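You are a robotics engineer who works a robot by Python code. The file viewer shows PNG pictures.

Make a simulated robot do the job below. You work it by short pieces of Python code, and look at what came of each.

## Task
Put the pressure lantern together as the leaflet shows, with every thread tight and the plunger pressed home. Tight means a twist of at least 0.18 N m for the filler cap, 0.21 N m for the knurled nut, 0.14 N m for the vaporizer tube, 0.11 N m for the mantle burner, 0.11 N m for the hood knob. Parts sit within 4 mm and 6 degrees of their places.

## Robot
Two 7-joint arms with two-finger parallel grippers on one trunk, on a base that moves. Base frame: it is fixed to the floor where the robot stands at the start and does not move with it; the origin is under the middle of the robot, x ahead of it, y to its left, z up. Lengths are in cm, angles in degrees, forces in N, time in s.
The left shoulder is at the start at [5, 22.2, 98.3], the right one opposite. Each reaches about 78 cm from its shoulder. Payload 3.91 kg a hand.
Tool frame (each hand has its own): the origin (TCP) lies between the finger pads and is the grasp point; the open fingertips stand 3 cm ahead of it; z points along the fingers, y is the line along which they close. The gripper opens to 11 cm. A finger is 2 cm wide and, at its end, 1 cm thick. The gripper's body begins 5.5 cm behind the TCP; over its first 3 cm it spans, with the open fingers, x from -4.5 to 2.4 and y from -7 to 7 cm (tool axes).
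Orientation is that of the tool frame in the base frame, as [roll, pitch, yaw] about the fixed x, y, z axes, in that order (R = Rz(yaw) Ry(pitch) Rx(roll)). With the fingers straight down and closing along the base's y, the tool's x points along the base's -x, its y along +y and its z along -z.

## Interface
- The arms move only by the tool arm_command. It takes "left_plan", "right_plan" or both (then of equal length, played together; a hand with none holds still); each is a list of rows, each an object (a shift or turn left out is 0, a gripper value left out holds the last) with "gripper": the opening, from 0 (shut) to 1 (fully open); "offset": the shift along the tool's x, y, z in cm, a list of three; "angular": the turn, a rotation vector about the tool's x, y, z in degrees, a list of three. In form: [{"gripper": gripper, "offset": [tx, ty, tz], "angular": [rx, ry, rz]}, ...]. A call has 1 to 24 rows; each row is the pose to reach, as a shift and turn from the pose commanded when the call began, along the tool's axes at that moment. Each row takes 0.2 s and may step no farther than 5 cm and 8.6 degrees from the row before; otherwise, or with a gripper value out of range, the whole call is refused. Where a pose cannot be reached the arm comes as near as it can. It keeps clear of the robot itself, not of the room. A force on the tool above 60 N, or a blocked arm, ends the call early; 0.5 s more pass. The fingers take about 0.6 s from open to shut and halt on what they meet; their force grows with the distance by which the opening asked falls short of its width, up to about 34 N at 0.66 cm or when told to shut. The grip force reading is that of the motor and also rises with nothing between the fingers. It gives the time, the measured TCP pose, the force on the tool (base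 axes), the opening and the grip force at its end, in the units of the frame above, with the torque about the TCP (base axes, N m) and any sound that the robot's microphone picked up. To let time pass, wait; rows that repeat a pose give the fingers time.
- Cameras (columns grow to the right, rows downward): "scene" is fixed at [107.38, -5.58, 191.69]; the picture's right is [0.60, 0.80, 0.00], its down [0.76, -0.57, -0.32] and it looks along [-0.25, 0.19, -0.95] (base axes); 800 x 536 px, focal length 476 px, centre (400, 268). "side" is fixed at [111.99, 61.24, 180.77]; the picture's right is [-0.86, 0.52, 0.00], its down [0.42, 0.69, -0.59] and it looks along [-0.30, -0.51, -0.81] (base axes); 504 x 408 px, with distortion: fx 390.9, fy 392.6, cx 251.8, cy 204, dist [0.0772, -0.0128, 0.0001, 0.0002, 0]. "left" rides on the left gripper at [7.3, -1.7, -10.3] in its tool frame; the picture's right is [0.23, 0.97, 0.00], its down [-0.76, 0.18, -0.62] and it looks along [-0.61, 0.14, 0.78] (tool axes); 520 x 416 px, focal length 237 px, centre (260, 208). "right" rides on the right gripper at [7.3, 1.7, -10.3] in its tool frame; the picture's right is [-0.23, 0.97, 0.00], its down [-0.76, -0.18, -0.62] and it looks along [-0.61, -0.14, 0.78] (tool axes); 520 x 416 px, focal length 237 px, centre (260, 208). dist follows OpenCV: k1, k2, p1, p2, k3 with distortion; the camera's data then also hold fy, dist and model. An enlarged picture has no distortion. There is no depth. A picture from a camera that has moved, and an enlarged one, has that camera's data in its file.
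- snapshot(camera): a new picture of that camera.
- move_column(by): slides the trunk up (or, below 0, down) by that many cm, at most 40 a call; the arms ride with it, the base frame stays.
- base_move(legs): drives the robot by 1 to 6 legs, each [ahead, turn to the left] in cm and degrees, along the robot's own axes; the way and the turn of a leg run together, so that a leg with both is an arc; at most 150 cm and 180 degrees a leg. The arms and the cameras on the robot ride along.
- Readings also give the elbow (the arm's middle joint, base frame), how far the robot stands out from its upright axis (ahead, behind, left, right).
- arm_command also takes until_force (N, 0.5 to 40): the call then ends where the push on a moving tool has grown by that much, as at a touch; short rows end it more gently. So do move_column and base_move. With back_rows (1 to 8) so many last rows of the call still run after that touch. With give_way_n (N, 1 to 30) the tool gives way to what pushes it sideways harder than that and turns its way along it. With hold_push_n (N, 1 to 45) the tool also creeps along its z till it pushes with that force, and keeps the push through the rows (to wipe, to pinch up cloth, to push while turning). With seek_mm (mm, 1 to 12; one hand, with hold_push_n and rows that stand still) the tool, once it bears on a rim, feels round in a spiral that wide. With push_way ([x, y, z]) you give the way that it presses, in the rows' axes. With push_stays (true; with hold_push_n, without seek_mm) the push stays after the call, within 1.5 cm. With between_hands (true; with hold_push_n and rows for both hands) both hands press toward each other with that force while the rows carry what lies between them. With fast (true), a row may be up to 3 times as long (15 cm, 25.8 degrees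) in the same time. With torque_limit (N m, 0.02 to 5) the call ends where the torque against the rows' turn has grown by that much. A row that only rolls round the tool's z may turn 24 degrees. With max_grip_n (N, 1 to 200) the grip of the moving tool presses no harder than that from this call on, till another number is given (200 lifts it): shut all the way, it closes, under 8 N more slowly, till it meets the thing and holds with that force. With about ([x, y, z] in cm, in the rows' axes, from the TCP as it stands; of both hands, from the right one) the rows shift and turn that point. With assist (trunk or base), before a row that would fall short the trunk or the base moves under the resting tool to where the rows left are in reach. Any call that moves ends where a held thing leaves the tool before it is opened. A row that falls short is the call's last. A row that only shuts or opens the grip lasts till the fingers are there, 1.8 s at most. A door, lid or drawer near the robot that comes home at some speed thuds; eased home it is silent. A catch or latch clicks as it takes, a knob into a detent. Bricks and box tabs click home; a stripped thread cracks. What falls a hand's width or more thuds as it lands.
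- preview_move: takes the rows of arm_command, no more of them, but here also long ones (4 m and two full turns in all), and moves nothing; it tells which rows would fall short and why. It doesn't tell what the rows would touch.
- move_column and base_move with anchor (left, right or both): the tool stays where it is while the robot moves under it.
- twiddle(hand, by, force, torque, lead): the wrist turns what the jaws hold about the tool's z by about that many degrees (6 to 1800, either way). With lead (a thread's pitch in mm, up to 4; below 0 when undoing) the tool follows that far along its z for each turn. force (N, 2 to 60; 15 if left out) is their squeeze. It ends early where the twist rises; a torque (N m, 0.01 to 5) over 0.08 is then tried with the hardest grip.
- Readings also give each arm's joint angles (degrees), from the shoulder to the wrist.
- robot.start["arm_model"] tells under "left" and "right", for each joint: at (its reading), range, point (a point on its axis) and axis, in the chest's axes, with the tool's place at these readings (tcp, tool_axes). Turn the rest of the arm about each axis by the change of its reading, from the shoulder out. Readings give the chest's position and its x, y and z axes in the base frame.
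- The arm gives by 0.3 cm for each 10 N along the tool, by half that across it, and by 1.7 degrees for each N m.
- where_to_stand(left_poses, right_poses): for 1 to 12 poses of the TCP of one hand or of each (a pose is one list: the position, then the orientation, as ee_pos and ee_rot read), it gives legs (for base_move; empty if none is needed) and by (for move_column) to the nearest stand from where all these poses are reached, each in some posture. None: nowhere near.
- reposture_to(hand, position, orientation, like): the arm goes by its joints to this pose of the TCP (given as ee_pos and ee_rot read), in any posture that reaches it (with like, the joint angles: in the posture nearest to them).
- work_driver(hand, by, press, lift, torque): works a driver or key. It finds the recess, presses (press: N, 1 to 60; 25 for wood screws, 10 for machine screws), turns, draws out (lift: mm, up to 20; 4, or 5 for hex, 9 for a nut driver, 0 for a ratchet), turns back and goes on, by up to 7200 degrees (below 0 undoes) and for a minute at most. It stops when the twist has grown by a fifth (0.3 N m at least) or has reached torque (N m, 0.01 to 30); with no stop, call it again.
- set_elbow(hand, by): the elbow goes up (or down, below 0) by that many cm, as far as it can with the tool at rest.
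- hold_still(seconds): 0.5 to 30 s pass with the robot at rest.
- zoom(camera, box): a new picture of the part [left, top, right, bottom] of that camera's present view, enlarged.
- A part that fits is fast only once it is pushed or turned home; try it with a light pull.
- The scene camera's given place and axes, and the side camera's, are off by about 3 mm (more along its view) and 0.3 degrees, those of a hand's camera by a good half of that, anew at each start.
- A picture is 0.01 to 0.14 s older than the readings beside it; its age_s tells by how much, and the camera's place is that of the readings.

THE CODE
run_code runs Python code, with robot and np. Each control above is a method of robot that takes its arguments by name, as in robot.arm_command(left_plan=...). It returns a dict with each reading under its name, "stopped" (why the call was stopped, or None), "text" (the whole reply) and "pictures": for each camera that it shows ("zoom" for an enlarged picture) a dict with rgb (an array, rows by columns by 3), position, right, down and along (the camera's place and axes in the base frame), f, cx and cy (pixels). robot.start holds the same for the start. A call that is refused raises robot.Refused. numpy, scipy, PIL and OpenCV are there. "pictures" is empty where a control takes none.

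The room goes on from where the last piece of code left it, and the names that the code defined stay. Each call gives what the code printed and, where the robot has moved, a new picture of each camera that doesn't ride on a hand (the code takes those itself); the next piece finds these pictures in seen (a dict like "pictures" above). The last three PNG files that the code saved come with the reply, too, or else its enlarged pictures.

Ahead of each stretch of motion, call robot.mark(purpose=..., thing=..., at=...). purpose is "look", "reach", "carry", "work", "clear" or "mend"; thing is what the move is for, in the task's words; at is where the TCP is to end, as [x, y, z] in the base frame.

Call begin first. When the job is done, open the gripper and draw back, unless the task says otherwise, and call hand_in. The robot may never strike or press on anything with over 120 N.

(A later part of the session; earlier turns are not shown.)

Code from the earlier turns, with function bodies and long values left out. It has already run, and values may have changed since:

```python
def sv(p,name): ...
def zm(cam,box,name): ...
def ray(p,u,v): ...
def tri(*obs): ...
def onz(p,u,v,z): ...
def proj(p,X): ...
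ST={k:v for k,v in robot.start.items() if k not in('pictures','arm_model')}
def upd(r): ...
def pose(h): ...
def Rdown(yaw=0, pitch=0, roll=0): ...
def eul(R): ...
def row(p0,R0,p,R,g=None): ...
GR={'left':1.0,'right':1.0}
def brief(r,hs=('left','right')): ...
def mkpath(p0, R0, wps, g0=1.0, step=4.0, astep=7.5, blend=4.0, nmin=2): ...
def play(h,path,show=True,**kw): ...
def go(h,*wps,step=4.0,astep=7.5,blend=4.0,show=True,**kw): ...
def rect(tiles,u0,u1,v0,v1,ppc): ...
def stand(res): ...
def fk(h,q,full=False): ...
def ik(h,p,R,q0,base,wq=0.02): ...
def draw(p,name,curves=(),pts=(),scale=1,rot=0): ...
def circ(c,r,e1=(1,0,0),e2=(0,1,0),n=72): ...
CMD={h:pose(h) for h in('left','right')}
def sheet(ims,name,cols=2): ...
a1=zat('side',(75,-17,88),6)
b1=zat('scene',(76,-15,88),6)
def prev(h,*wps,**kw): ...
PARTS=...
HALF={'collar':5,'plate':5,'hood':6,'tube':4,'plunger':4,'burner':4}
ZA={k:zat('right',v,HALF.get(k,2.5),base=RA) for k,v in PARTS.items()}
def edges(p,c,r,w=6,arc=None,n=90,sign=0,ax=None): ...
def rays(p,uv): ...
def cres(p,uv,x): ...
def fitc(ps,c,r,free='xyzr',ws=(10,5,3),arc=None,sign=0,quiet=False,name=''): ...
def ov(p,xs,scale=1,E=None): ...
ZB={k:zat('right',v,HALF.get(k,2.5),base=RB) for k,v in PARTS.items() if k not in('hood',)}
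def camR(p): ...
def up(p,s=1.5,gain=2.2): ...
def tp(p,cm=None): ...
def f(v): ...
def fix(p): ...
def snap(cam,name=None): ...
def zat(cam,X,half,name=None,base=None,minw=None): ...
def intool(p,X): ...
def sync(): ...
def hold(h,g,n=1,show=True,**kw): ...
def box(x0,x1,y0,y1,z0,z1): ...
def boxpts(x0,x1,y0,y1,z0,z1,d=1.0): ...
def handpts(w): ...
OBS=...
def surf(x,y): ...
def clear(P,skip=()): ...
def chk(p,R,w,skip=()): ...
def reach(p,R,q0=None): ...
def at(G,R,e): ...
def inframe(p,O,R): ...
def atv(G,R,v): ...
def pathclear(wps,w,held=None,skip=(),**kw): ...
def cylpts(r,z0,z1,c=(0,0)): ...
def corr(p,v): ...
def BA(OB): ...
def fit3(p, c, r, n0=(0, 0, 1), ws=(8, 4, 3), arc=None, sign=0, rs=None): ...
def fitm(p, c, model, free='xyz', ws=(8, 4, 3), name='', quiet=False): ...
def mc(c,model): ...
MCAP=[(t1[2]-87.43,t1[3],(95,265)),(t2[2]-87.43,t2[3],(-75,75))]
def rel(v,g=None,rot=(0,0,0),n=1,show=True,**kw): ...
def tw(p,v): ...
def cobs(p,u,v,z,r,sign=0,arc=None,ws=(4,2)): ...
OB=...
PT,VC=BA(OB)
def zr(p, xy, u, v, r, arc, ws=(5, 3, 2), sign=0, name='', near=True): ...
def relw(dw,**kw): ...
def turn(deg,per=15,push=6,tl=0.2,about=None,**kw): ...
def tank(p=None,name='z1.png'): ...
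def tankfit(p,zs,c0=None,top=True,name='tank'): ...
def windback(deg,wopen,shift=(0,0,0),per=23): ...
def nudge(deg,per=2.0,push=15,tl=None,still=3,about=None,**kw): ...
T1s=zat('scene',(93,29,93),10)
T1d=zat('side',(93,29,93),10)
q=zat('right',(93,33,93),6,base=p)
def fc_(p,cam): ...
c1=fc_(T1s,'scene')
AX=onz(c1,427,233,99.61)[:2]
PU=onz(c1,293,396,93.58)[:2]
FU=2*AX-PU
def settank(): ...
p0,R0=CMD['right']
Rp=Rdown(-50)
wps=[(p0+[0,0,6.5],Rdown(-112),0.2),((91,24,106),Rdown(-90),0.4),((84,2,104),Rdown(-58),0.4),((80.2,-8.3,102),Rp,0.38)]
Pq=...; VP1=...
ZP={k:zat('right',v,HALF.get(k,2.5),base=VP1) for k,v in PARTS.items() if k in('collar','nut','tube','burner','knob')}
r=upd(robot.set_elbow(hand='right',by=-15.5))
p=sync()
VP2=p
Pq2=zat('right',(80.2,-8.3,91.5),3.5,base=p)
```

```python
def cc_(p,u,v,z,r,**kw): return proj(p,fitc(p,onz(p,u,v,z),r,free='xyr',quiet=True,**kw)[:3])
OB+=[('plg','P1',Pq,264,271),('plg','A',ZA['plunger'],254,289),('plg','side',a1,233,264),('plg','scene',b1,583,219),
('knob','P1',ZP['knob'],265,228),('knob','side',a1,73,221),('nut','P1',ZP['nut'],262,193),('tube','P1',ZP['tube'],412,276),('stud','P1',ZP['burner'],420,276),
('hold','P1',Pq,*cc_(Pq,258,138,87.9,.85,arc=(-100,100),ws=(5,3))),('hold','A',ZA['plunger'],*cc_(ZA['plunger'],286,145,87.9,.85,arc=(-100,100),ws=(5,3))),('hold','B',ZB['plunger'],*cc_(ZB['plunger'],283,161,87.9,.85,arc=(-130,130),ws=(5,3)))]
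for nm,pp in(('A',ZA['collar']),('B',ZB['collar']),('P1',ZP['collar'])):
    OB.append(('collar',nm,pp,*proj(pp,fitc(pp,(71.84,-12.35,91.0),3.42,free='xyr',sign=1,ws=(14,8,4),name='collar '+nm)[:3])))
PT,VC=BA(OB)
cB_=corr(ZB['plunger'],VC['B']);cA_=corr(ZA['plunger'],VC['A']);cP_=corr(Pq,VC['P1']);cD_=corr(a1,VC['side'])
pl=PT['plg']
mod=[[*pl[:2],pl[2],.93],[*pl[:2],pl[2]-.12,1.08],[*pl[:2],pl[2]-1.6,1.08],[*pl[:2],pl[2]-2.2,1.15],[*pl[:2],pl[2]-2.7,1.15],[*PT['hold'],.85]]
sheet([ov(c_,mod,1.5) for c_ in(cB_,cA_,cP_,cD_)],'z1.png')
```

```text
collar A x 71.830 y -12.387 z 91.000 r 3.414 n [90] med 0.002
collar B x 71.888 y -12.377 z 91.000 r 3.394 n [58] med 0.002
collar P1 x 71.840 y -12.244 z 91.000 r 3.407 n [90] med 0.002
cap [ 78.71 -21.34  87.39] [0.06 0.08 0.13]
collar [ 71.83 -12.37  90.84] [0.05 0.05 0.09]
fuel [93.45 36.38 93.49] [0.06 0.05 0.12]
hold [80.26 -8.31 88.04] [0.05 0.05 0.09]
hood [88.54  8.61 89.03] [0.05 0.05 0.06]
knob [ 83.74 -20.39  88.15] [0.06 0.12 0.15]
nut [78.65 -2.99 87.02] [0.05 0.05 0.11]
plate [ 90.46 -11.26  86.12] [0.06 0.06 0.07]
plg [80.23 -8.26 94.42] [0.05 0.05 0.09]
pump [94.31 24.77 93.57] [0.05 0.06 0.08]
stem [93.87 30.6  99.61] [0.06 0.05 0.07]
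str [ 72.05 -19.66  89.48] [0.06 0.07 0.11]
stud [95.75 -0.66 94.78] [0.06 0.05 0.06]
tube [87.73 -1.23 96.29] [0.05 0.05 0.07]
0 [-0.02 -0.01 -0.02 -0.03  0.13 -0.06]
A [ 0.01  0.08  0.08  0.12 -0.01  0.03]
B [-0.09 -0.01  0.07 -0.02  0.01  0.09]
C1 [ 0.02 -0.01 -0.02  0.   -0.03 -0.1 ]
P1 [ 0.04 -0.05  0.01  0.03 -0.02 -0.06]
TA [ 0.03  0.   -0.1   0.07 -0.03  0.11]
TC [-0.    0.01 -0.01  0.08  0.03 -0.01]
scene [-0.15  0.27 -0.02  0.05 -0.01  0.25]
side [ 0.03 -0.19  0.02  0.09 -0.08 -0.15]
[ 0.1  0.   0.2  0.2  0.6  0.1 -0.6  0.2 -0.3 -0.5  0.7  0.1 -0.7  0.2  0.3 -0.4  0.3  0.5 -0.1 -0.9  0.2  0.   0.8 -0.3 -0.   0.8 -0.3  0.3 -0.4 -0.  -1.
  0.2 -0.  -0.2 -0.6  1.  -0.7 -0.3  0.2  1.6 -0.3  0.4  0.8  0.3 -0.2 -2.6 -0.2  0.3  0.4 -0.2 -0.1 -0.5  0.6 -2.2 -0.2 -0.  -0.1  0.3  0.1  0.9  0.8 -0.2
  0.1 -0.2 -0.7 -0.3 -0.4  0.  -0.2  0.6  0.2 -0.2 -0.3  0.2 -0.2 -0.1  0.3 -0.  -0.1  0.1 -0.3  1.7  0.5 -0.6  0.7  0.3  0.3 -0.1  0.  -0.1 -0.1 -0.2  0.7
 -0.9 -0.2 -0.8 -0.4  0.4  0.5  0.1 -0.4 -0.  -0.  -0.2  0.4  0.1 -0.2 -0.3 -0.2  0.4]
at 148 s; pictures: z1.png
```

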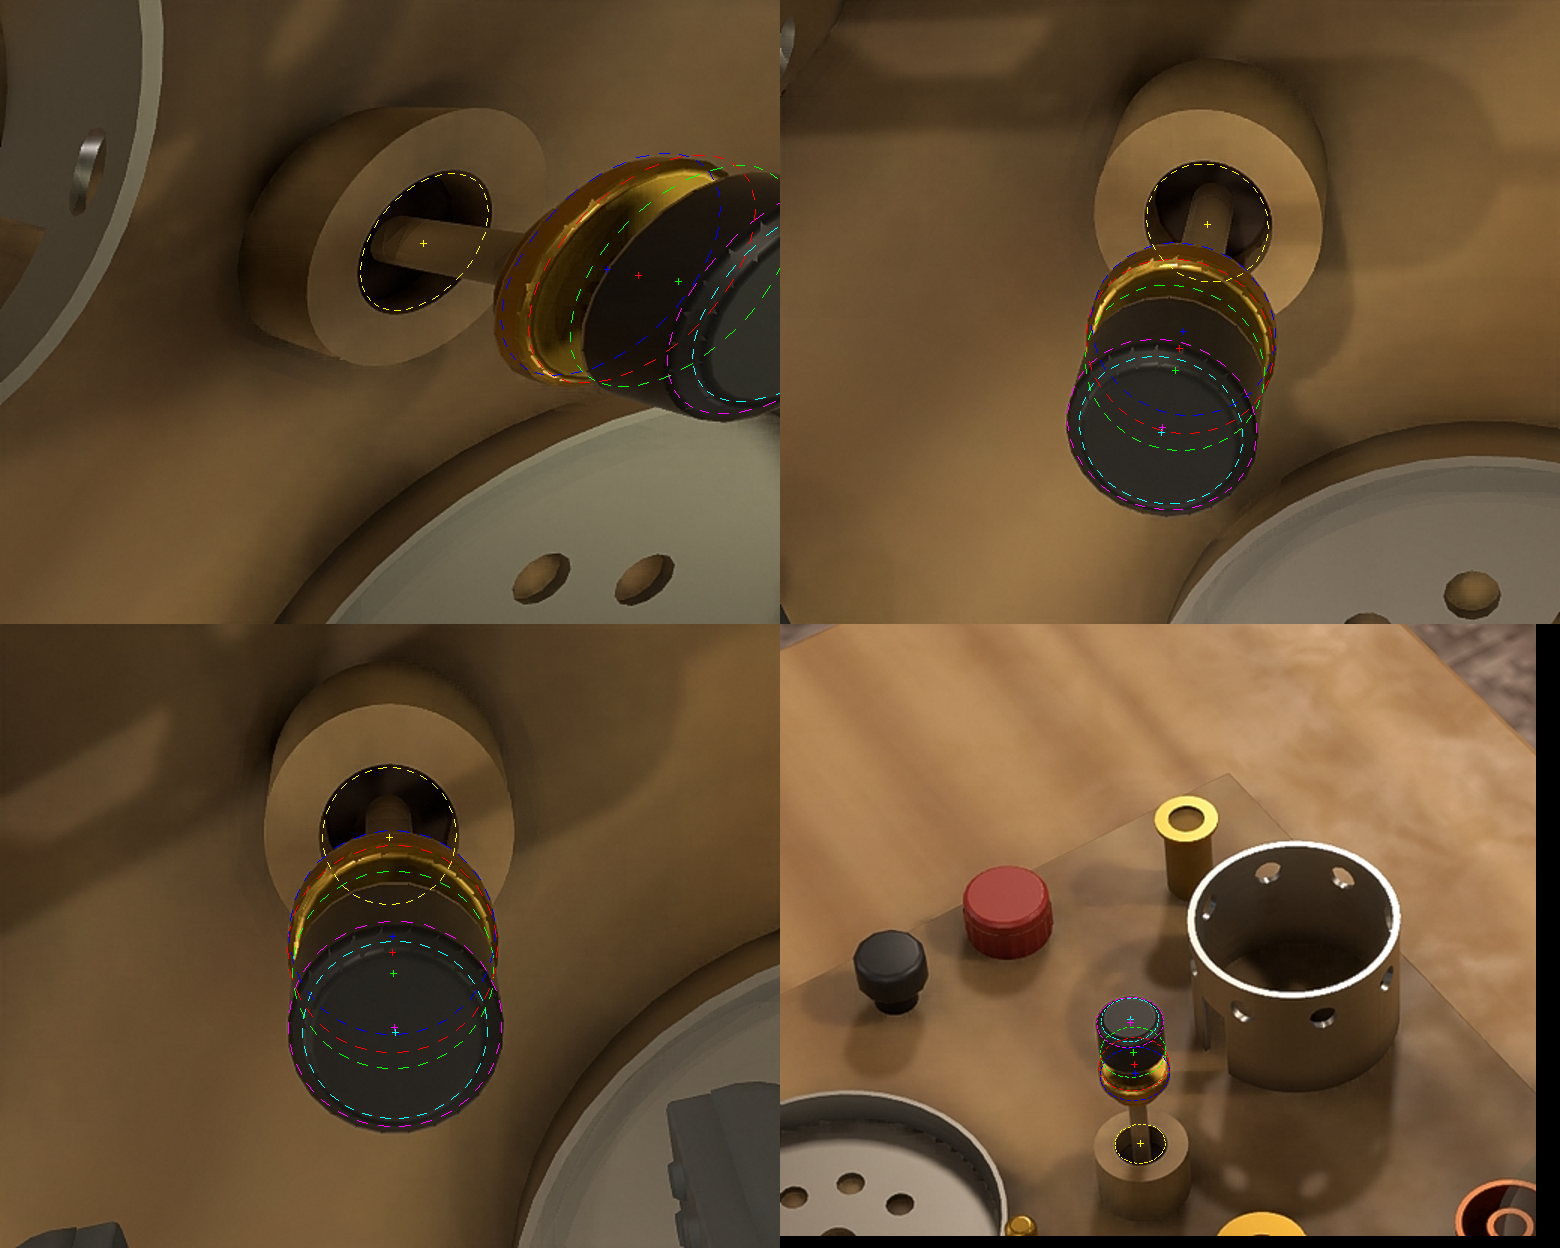

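```python
k1=fitc(cP_,(*pl[:2],pl[2]-.15),1.1,free='zr',arc=(95,265),ws=(5,3,2),name='knob top outer')
k2=fitc([cP_,cA_],(*pl[:2],pl[2]-1.4),1.08,free='zr',arc=(-60,60),ws=(5,3,2),name='knob foot')
k3=fitc([cP_,cA_,cB_],(*pl[:2],pl[2]-2.7),1.17,free='zr',arc=(-60,60),ws=(5,3,2),name='flange foot')
MPL=[(k1[2]-pl[2],k1[3],(95,265)),(k2[2]-pl[2],k2[3],(-55,55)),(k3[2]-pl[2],k3[3],(-60,60))]
c_=fitm(Pq2,onz(Pq2,257,271,94.42),MPL,free='xy',ws=(5,3),name='plunger')
CMD['right']=(VP2['tcp'],VP2['Rt'])
robot.mark(purpose='reach',thing='plunger',at=[80.2,-8.3,96.0])
go('right',((*c_[:2],98.6),Rp,0.34),step=2.5)
r=go('right',((*c_[:2],96.05),Rp,0.33),step=2,until_force=3)
p=sync();q=zat('right',(80.2,-8.3,93),2.5,base=p)
c2=fitm(q,tw(q,(0,0,1.65)),MPL,ws=(14,7,3),name='plunger')
sheet([ov(q,mc(c2,MPL),1.5)],'z1.png',1);print(ST['right_elbow'])
```

```text
knob top outer x 80.229 y -8.259 z 94.413 r 1.084 n [42] med 0.002
knob foot x 80.229 y -8.259 z 93.091 r 1.075 n [30, 30] med 0.005
flange foot x 80.229 y -8.259 z 91.576 r 1.113 n [30, 30, 29] med 0.008
plunger at 80.137 -8.258 94.420 tool [ 0.02 -0.11  7.82] n [42, 27, 30] med 0.005
t=149.4 stop=None
 right p=[80.09, -8.24, 98.33] r=[-180.0, 0.2, 129.9] F=[0.9, -0.1, -1.0] T=[0.0, 0.02, -0.02] w=3.8 gf=0.0 q=[93.5, 136.2, -97.1, 100.8, -93.5, 85.9, -109.0]
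 right joints allow a turn about the tool's z of: [280.0, -60.0] | stops so far: 1
t=150.9 stop=None
 right p=[80.1, -8.27, 95.96] r=[-179.9, 0.1, 129.9] F=[0.5, 0.1, 0.1] T=[-0.04, -0.01, 0.0] w=3.69 gf=0.0 q=[94.3, 135.7, -101.9, 100.0, -94.7, 81.9, -108.8]
 right joints allow a turn about the tool's z of: [290.0, -60.0] | stops so far: 1
plunger at 80.163 -8.229 94.264 tool [-0.08  0.03  1.54] n [42, 27, 30] med 0.006
[52.96, -16.69, 119.17]
at 151 s; pictures: scene, side, z1.png
```

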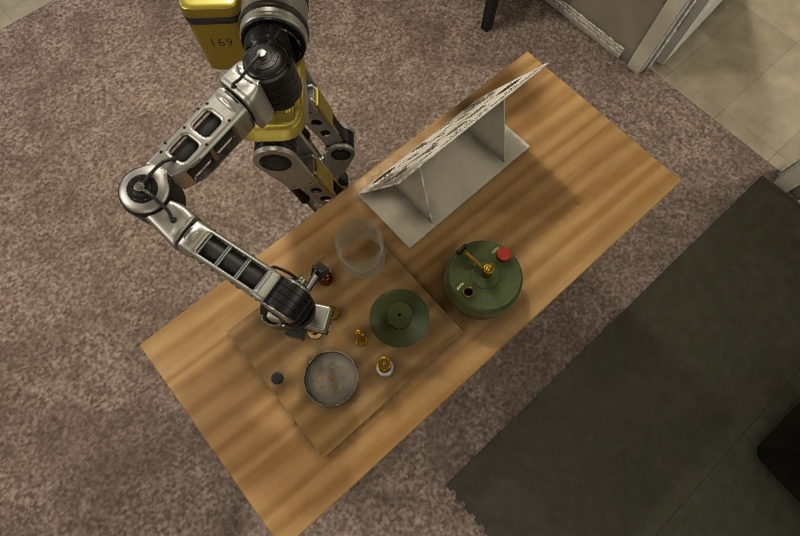

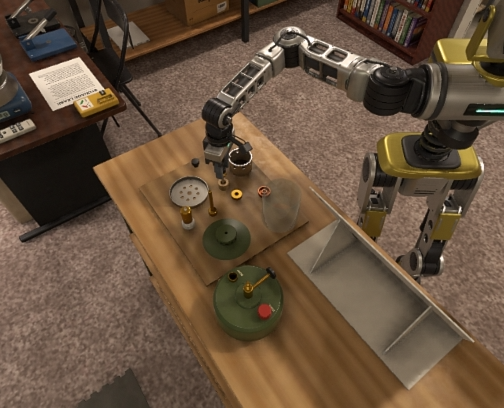

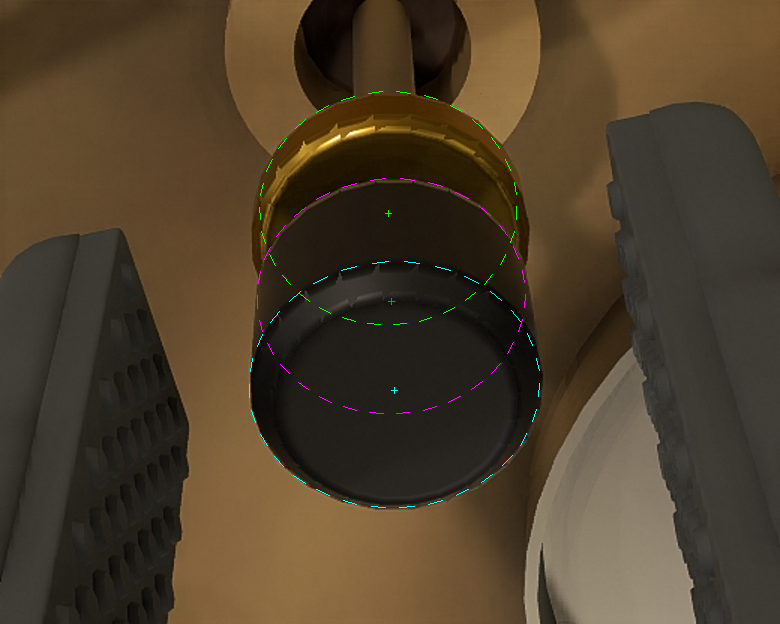

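```python
hold('right',0.0,max_grip_n=26)
p=sync();p0=p['tcp'];Rq=Rdown(0)
OBS['plunger']=(80.26,-8.3,1.7,88.1)
wps=[(p0+[0,0,4.2],Rp),((81,2,104),Rdown(-35)),((88,15,106.5),Rdown(-12)),((*PU,106.5),Rq),((*PU,105),Rq)]
print(pathclear(wps,2.2,cylpts(1.1,1.5,10.1),skip=('plunger',),blend=1.5))
if prev('right',*wps,((*PU,97.8),Rq),blend=1.5):
    robot.mark(purpose='carry',thing='plunger into the PUMP neck',at=[float(PU[0]),float(PU[1]),97.9])
    go('right',(p0+[0,0,3.2],Rp),step=2.0,show=True)
    go('right',*wps[1:],blend=3);print(ST['right_elbow'])
    p=sync();TD=p;TDp=zat('right',(*PU,94.5),2.5,base=p);TDs=zat('right',(*AX,98),3,base=p);TDh=zat('right',tw(p,(0,0,4)),2.5,base=p)
    sheet([p,TDp,TDs,TDh],'z1.png')
```

```text
t=152.0 stop=None
 right p=[80.1, -8.26, 95.94] r=[-179.9, 0.1, 129.9] F=[0.0, 0.3, 0.5] T=[-0.04, -0.01, 0.05] w=2.07 gf=23.7 q=[94.3, 135.7, -101.9, 100.1, -94.7, 81.8, -108.8]
 right joints allow a turn about the tool's z of: [290.0, -60.0] | stops so far: 1
(1.3, 'pump', array([ 94.3,  22.7, 105. ]))
14 rows: every row is in reach
t=153.3 stop=None
 right p=[79.94, -8.26, 99.02] r=[-179.9, 0.1, 129.9] F=[-0.2, -0.2, -0.3] T=[-0.02, 0.0, 0.01] w=2.07 gf=23.4 q=[93.0, 136.3, -96.0, 101.1, -92.9, 86.6, -108.9]
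 right joints allow a turn about the tool's z of: [280.0, -60.0] | stops so far: 1
t=155.9 stop=None
 right p=[94.19, 22.72, 105.1] r=[-179.9, 0.1, -179.9] F=[0.0, 0.6, 0.0] T=[-0.01, 0.02, 0.0] w=2.07 gf=24.0 q=[85.7, 79.0, -79.6, 71.7, -92.8, 95.6, -131.5]
 right joints allow a turn about the tool's z of: [300.0, -40.0] | stops so far: 1
[73.82, 2.44, 121.35]
at 156 s; pictures: scene, side, z1.png
```

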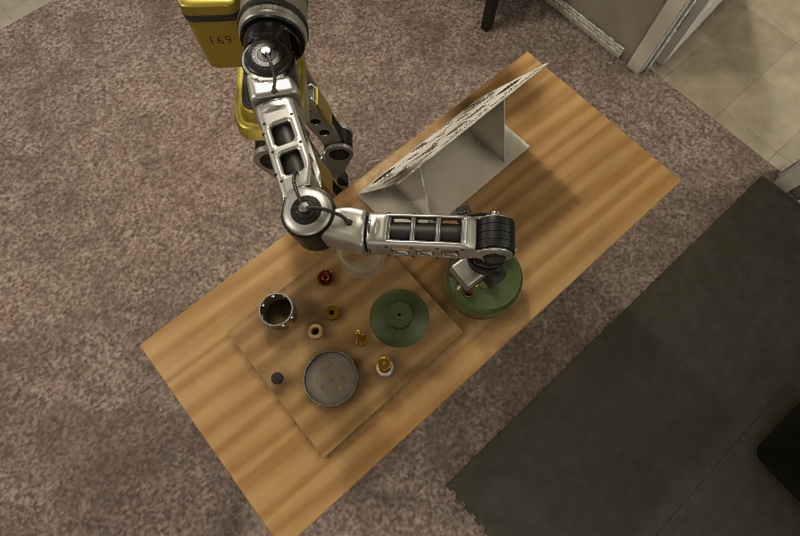

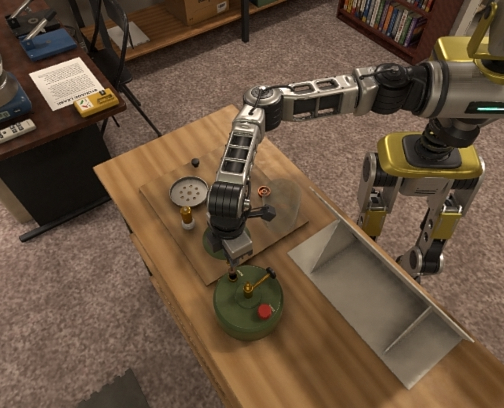

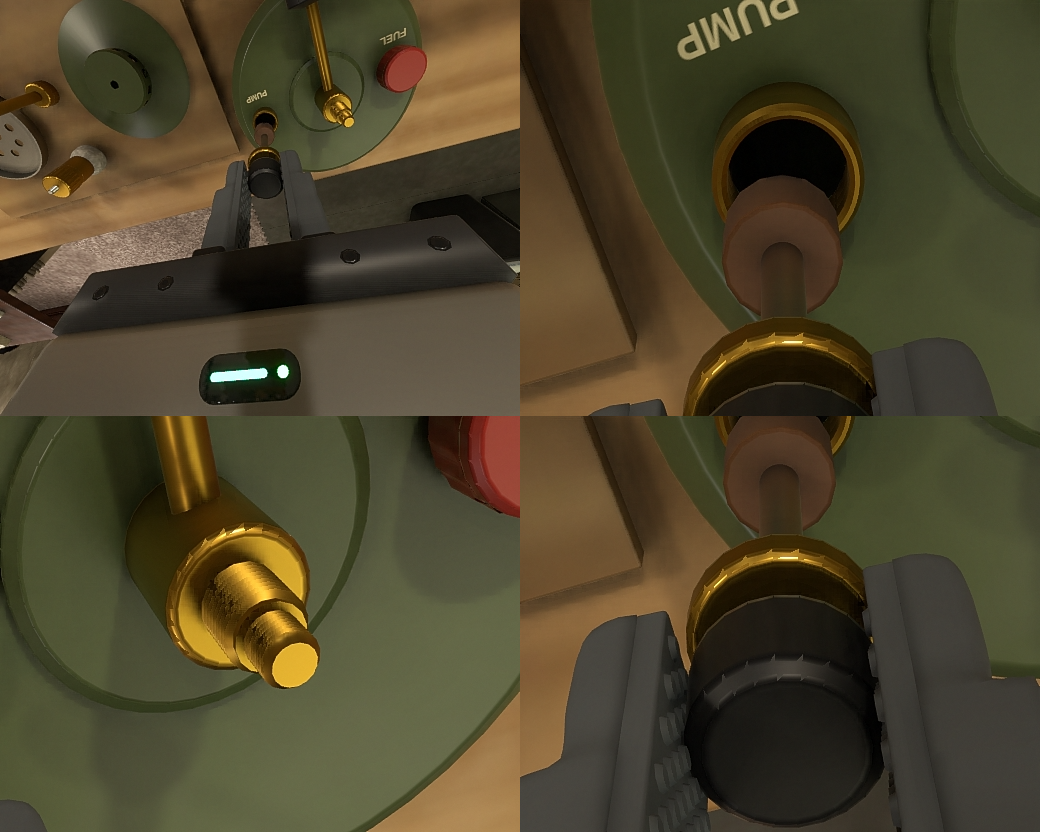

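```python
xs=fitc(TDs,onz(TDs,295,248,99.61),0.297,free='xyz',ws=(4,2),name='stem top')
xb=fitc(TDs,(*xs[:2],92.96),3.008,free='xyz',ws=(6,3,2),name='boss')
MPU=[(0,1.184,(-75,75)),(1.12,1.17,[(-110,-60),(60,110)])]
npu=fitm(TDp,onz(TDp,267,160,92.39),MPU[:1],free='xy',ws=(8,4,2),name='neck foot')
xi=fitc(TDp,(*npu[:2],93.57),1.03,free='xyz',arc=(-110,110),ws=(2,2),sign=1,name='neck chamfer')
kn=fitm(TDh,tw(TDh,(-0.08,0,1.54)),[(MPL[0][0],MPL[0][1],(120,240)),MPL[1][:2]+((-45,45),),MPL[2][:2]+((-55,50),)],ws=(6,3),name='knob')
pt=fitc(TDp,onz(TDp,262,261,kn[2]-7.2),0.82,free='xyr',arc=[(70,145),(215,290)],ws=(5,3,2),name='piston top');print(intool(TDp,pt))
pb=fitc(TDp,(*pt[:2],kn[2]-8.4),0.8,free='zr',arc=(-70,70),ws=(8,4,2),name='piston foot');print(kn[2]-pb[2])
dz=zat('side',(*PU,95),4);dzc=corr(dz,VC['side'])
ms=[[*npu[:2],92.39,1.184],xi,pt,pb]
sheet([ov(TDp,ms,1.5),ov(TDs,[xs,xb],1.5),ov(TDh,mc(kn,MPL),1.5),ov(dzc,ms,1.5)],'z1.png')
```

```text
stem top x 93.359 y 28.588 z 99.602 r 0.297 n [90] med 0.001
boss x 93.548 y 28.721 z 92.368 r 3.008 n [65] med 0.004
neck foot at 94.276 22.862 92.390 tool [-0.05  0.17 12.63] n [37] med 0.002
neck chamfer x 94.290 y 22.861 z 93.529 r 1.030 n [55] med 0.002
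knob at 94.327 22.706 103.551 tool [-0.08  0.01  1.47] n [27, 22, 26] med 0.007
piston top x 94.363 y 22.714 z 96.351 r 0.835 n [36] med 0.005
[-0.13  0.02  8.67]
piston foot x 94.363 y 22.714 z 95.287 r 0.836 n [35] med 0.004
8.264292835055628
at 156 s; pictures: z1.png
```

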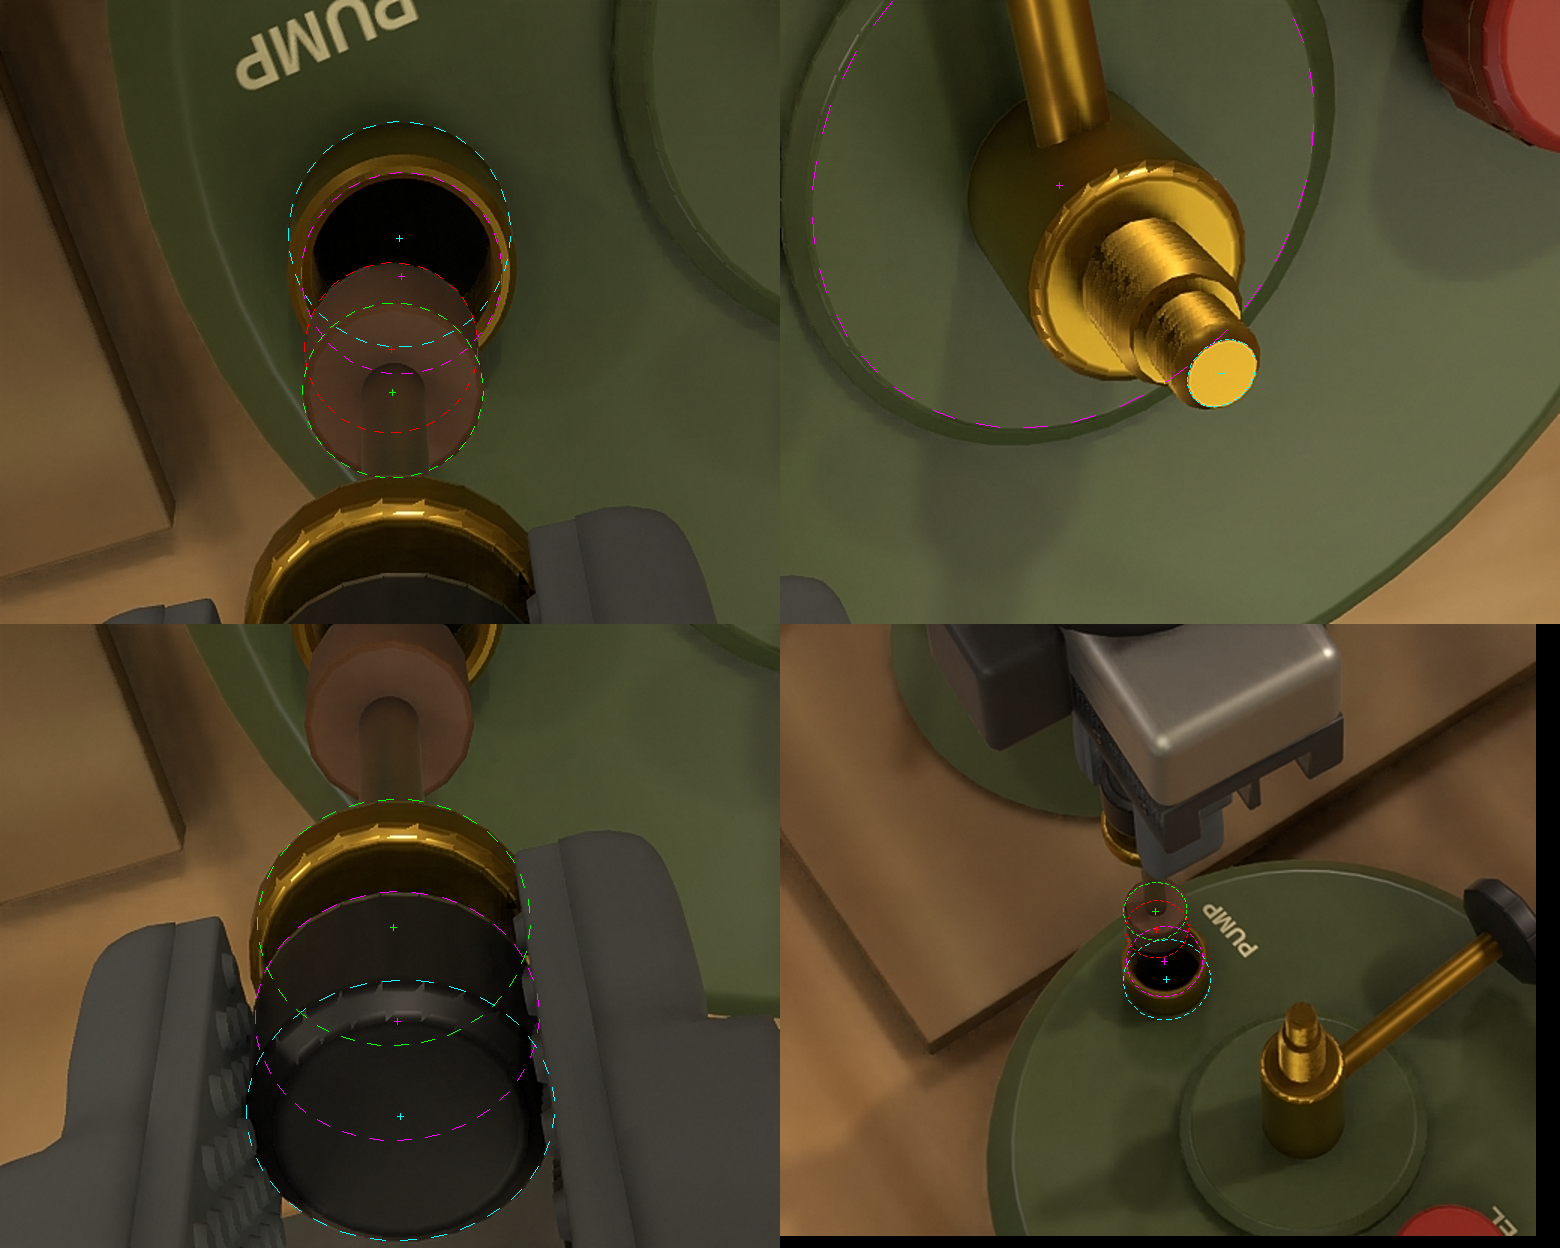

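```python
AX=xs[:2].copy();PU=(npu[:2]+xi[:2])/2;FU=2*AX-PU;settank()
CMD['right']=(TD['tcp'],TD['Rt']);p0=TD['tcp'];d=PU-(0.7*pt[:2]+0.3*kn[:2]);print(d)
t1=p0+[*d,-1.0];t2=p0+[*d,-5.6]
r=go('right',(t1,TD['Rt']),(t2,TD['Rt']),step=1.2,blend=0.4,until_force=7)
p=sync();q=zat('right',(*PU,95),2.5,base=p);print(p['tcp']);sheet([up(q,1.5,1.3)],'z1.png',1)
```

```text
[-0.07  0.15]
t=158.5 stop=None
 right p=[94.14, 22.82, 99.43] r=[-179.9, 0.1, 180.0] F=[0.6, 0.1, -0.6] T=[0.0, -0.02, 0.01] w=2.07 gf=23.5 q=[78.6, 78.7, -82.0, 71.4, -91.2, 86.4, -131.5]
 right joints allow a turn about the tool's z of: [300.0, -40.0] | stops so far: 1
[94.28 22.74 99.46]
at 159 s; pictures: scene, side, z1.png
```

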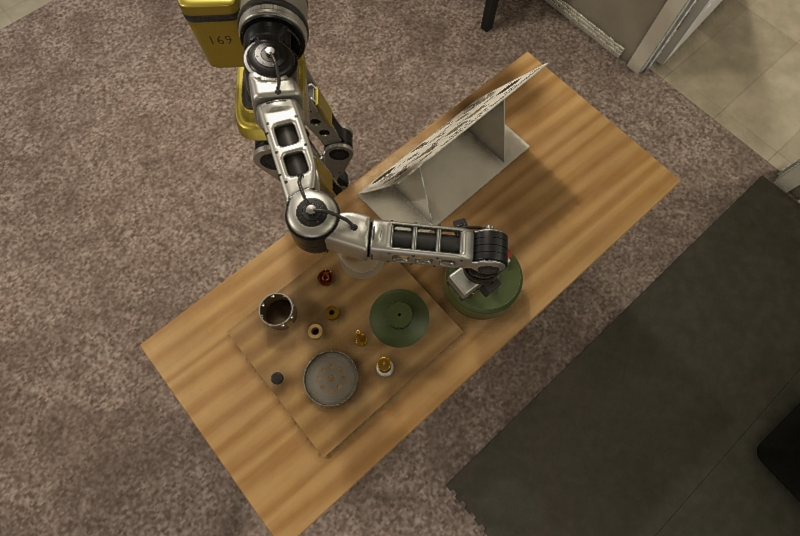

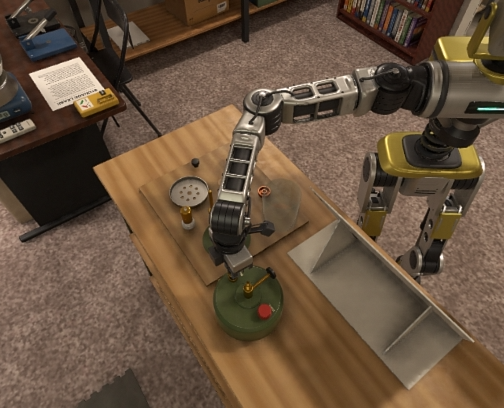

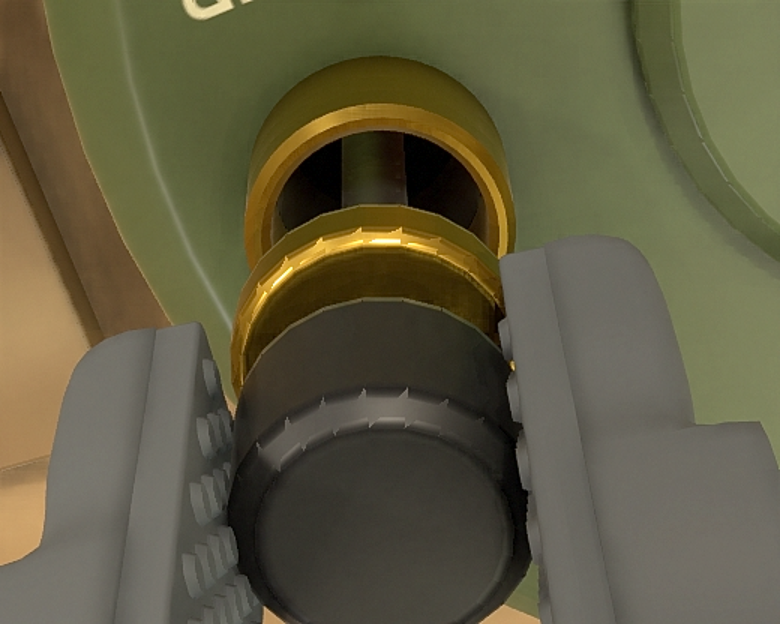

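```python
MPLh=[(MPL[0][0],MPL[0][1],(120,240)),MPL[1][:2]+((-45,45),),MPL[2][:2]+((-55,50),)]
kn=fitm(q,tw(q,(-0.08,0,1.5)),MPLh[1:],free='xy',ws=(6,3),name='knob')
xi=fitc(q,onz(q,381/1.5,236/1.5,93.55),1.03,free='xyz',arc=(-95,75),ws=(5,3,2),sign=1,name='neck');print(intool(q,xi))
npu=fitm(q,(*xi[:2],92.39),MPU[:1],free='xy',ws=(8,4,2),name='neck foot')
d=np.clip(intool(q,npu)[:2]-intool(q,kn)[:2],-.1,.1);print(d)
robot.mark(purpose='work',thing='plunger (press home)',at=[float(PU[0]),float(PU[1]),97.8])
r=upd(robot.arm_command(right_plan=[{'offset':[float(d[0]),float(d[1]),z_]} for z_ in(0.3,0.6,0.9,1.2,1.5,1.8,2.1)],until_force=8));brief(r,('right',))
p=sync();q=zat('right',(*PU,95),2.5,base=p);print(p['tcp']);sheet([up(q,1.5,1.3)],'z1.png',1)
```

```text
knob at 94.372 22.751 97.965 tool [-0.09  0.01  1.5 ] n [22, 26] med 0.004
neck x 94.057 y 22.817 z 94.086 r 1.030 n [41] med 0.006
[0.22 0.08 5.38]
neck foot at 94.071 22.850 92.390 tool [0.21 0.11 7.07] n [10] med 0.007
[0.1 0.1]
t=160.7 stop=stopped in row 7 (right hand): the force on the tool changed by as much as was asked; the commanded pose now lies on the row's line, as far along as the tool got
 right p=[94.11, 22.73, 97.87] r=[-179.9, 0.2, 180.0] F=[0.0, 0.1, 0.6] T=[-0.04, -0.04, -0.01] w=2.07 gf=23.5 q=[76.5, 78.4, -82.5, 71.3, -90.9, 83.8, -131.3]
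 right joints allow a turn about the tool's z of: [300.0, -40.0] | heard: snap | stops so far: 1 | stopped in row 7 (right hand): the force on the tool changed by as much as was asked; the commanded pose now lies on the row's line, as far along as the tool got
[94.29 22.96 97.77]
at 161 s; pictures: scene, side, z1.png
```

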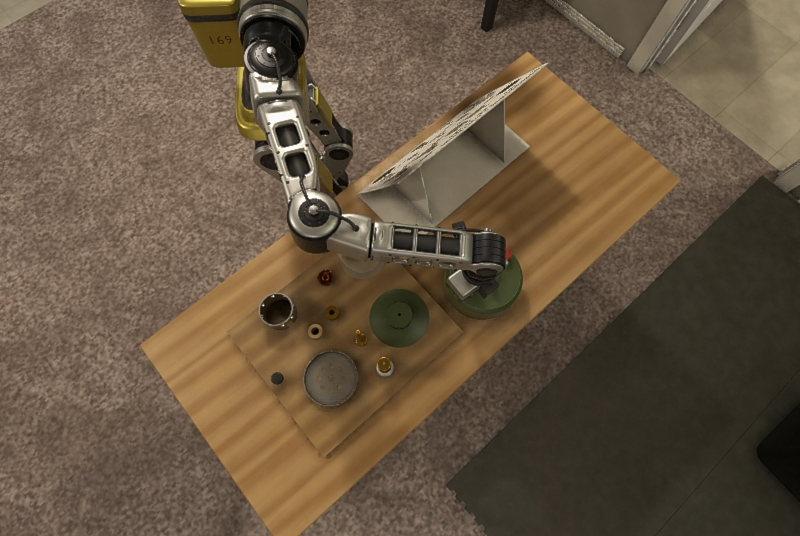

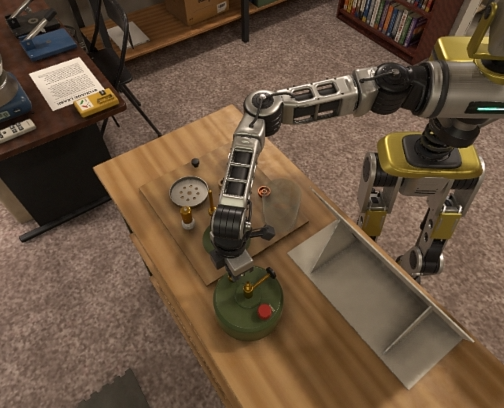

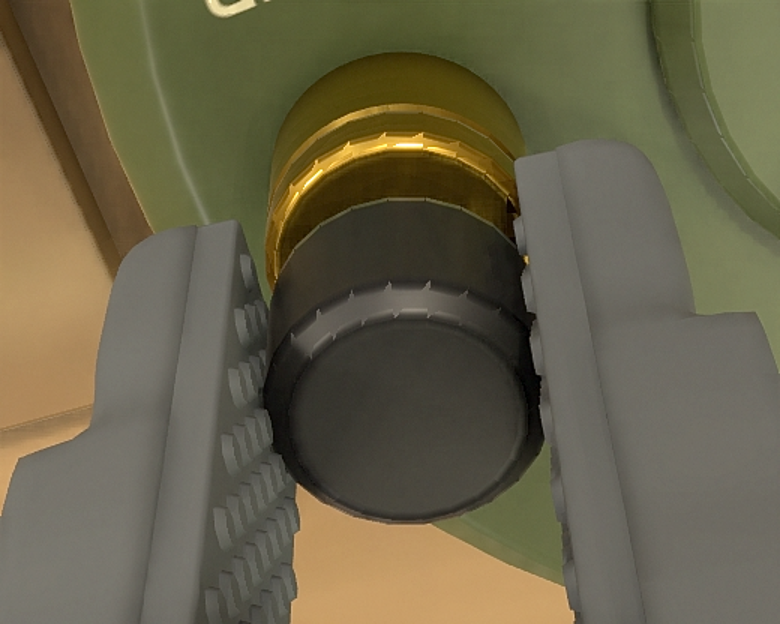

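```python
r=upd(robot.arm_command(right_plan=[{'offset':[0,0,z_]} for z_ in(0.2,0.4,0.6,0.8)],until_force=20));brief(r,('right',))
p=sync();print(p['tcp'])
r=upd(robot.arm_command(right_plan=[{'offset':[0,0,z_]} for z_ in(-0.07,-0.14,-0.14,-0.14)]));brief(r,('right',));print(r.get('right_mean force'))
p=sync();q=zat('right',(*PU,95),2.5,base=p);print(p['tcp']);sheet([up(q,1.5,1.3)],'z1.png',1)
```

```text
t=161.8 stop=None
 right p=[94.11, 22.73, 97.87] r=[180.0, 0.2, 180.0] F=[-2.5, -2.3, 14.9] T=[-0.1, 0.08, 0.01] w=2.07 gf=23.2 q=[76.3, 78.1, -82.4, 70.5, -90.7, 83.6, -131.7]
 right joints allow a turn about the tool's z of: [300.0, -40.0] | stops so far: 1
[94.3  22.95 97.77]
t=162.6 stop=None
 right p=[94.1, 22.73, 97.87] r=[-179.9, 0.1, 179.9] F=[-0.1, -5.2, 13.8] T=[-0.09, 0.08, 0.01] w=2.07 gf=23.2 q=[76.3, 78.2, -82.3, 70.9, -90.9, 83.6, -131.3]
 right joints allow a turn about the tool's z of: [300.0, -40.0] | stops so far: 1
[-0.02, -3.46, 13.75]
[94.28 22.96 97.78]
at 163 s; pictures: scene, side, z1.png
```

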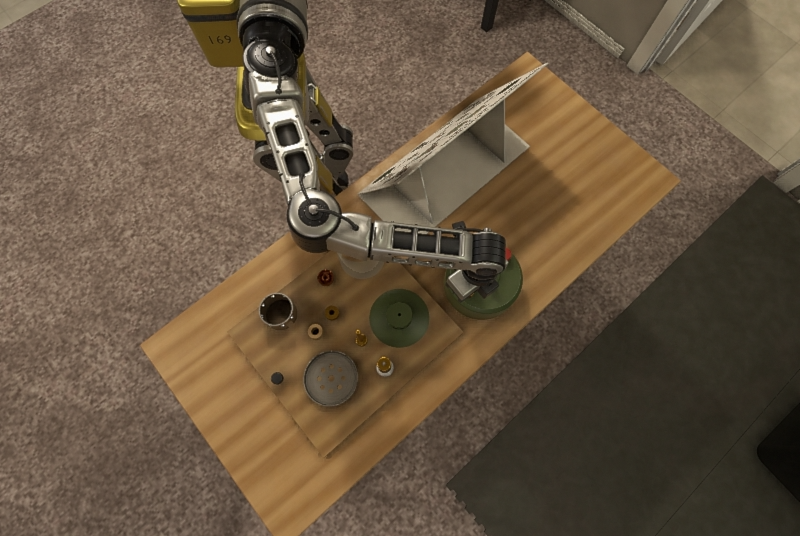

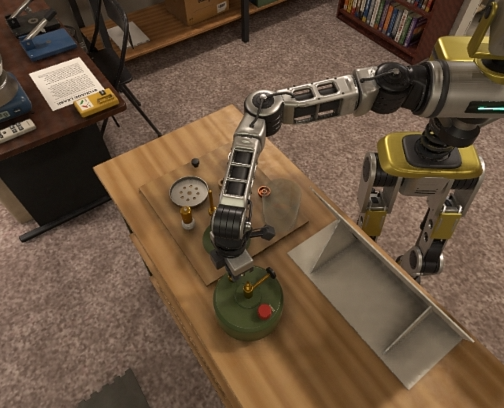

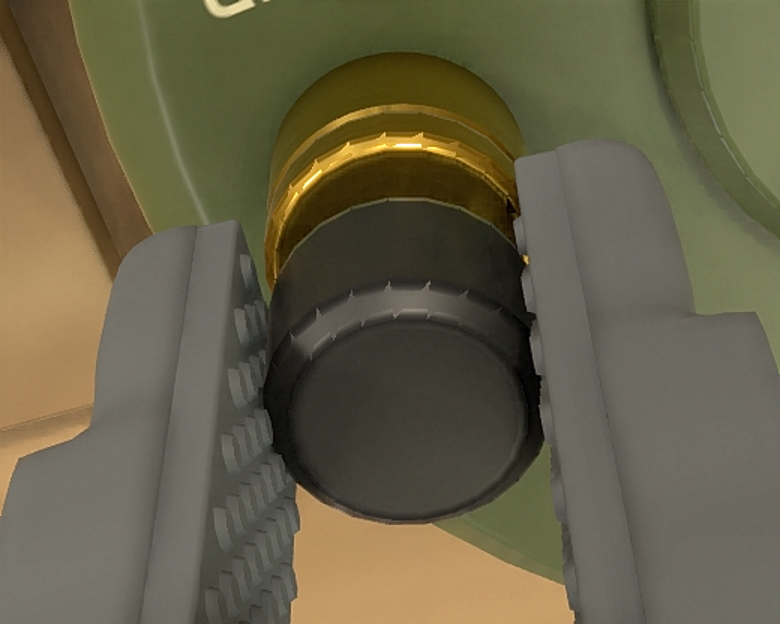

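```python
r=upd(robot.arm_command(right_plan=[{'offset':[0,0,z_]} for z_ in(-0.4,-0.7,-0.82,-0.82,-0.82,-0.82)]));brief(r,('right',));print(r.get('right_mean force'))
p=sync();q=zat('right',(*PU,95),2.5,base=p);print(p['tcp']);sheet([up(q,1.5,1.3)],'z1.png',1)
```

```text
t=163.9 stop=None
 right p=[94.11, 22.74, 97.87] r=[-179.9, 0.0, 179.9] F=[-0.2, -2.5, -2.1] T=[0.01, -0.1, -0.04] w=2.07 gf=23.1 q=[76.4, 78.4, -82.2, 71.4, -91.0, 83.8, -131.1]
 right joints allow a turn about the tool's z of: [300.0, -40.0] | stops so far: 1
[-0.19, -2.54, -2.19]
[94.29 22.97 97.78]
at 164 s; pictures: scene, side, z1.png
```

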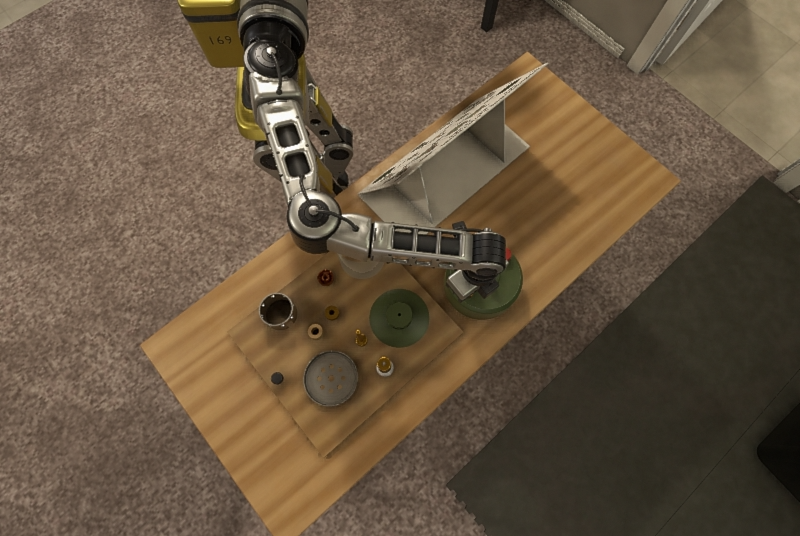

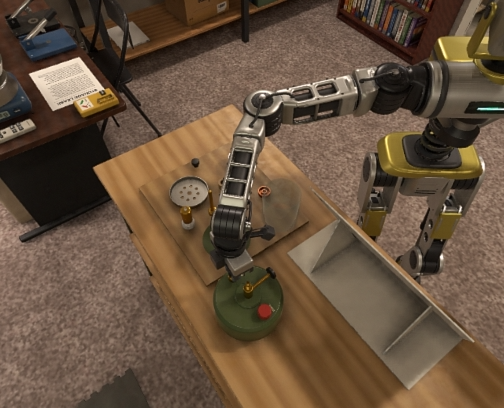

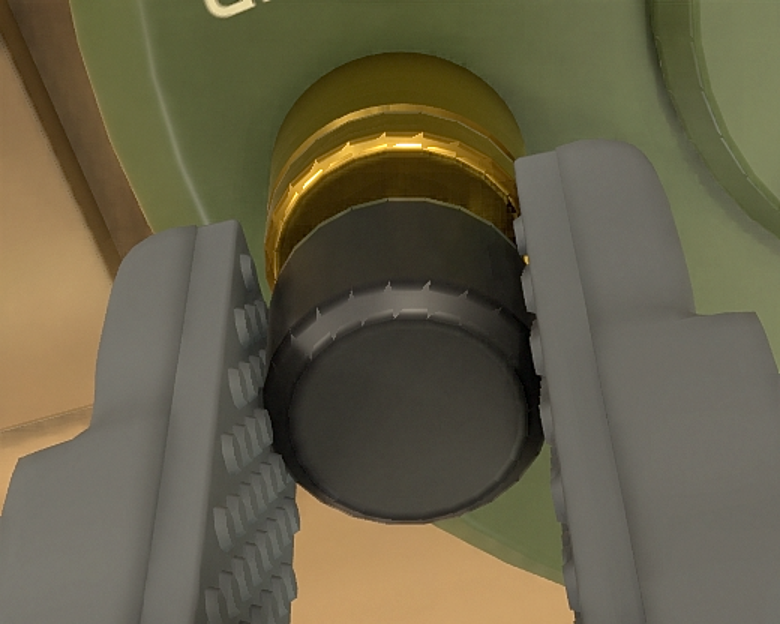

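```python
robot.mark(purpose='clear',thing='plunger')
hold('right',0.3,show=False)
OBS['pump']=(*PU,1.3,96.45)
sync();p0=CMD['right'][0];Rk=Rdown(15)
wps=[(p0+[0,0,6.3],Rq,0.33),((*FU,104.3),Rk,0.38),((*FU,98.6),Rk,0.38)]
print(pathclear(wps,4.0,blend=2.5))
if prev('right',*wps,((*FU,95.5),Rk),blend=2.5):
    robot.mark(purpose='reach',thing='filler cap',at=[float(FU[0]),float(FU[1]),96.0])
    go('right',*wps,blend=2.5,step=3);print(ST['right_elbow'])
    p=sync();q=zat('right',(*FU,94),2.5,base=p);qs=zat('right',(*AX,99.6),1.5,base=p)
    cH=fitm(q,(*FU,94.4),MCAP,ws=(20,10,5,3),name='cap')
    sheet([ov(q,mc(cH,MCAP),1.5),ov(qs,[[*AX,99.61,.297]],1.5)],'z1.png')
```

```text
(0.8, 'pump', array([94.2, 22.9, 99.8]))
9 rows: every row is in reach
t=167.1 stop=None
 right p=[92.4, 34.44, 98.69] r=[-179.6, -0.3, -165.0] F=[0.0, 0.7, 0.1] T=[-0.01, -0.02, -0.01] w=4.19 gf=0.1 q=[78.1, 61.0, -78.6, 62.6, -95.6, 88.7, -137.8]
 right joints allow a turn about the tool's z of: [310.0, -30.0] | stops so far: 1
[75.06, 11.28, 118.84]
cap at 92.468 34.214 94.511 tool [-0.02 -0.09  4.18] n [42, 37] med 0.004
at 167 s; pictures: scene, side, z1.png
```

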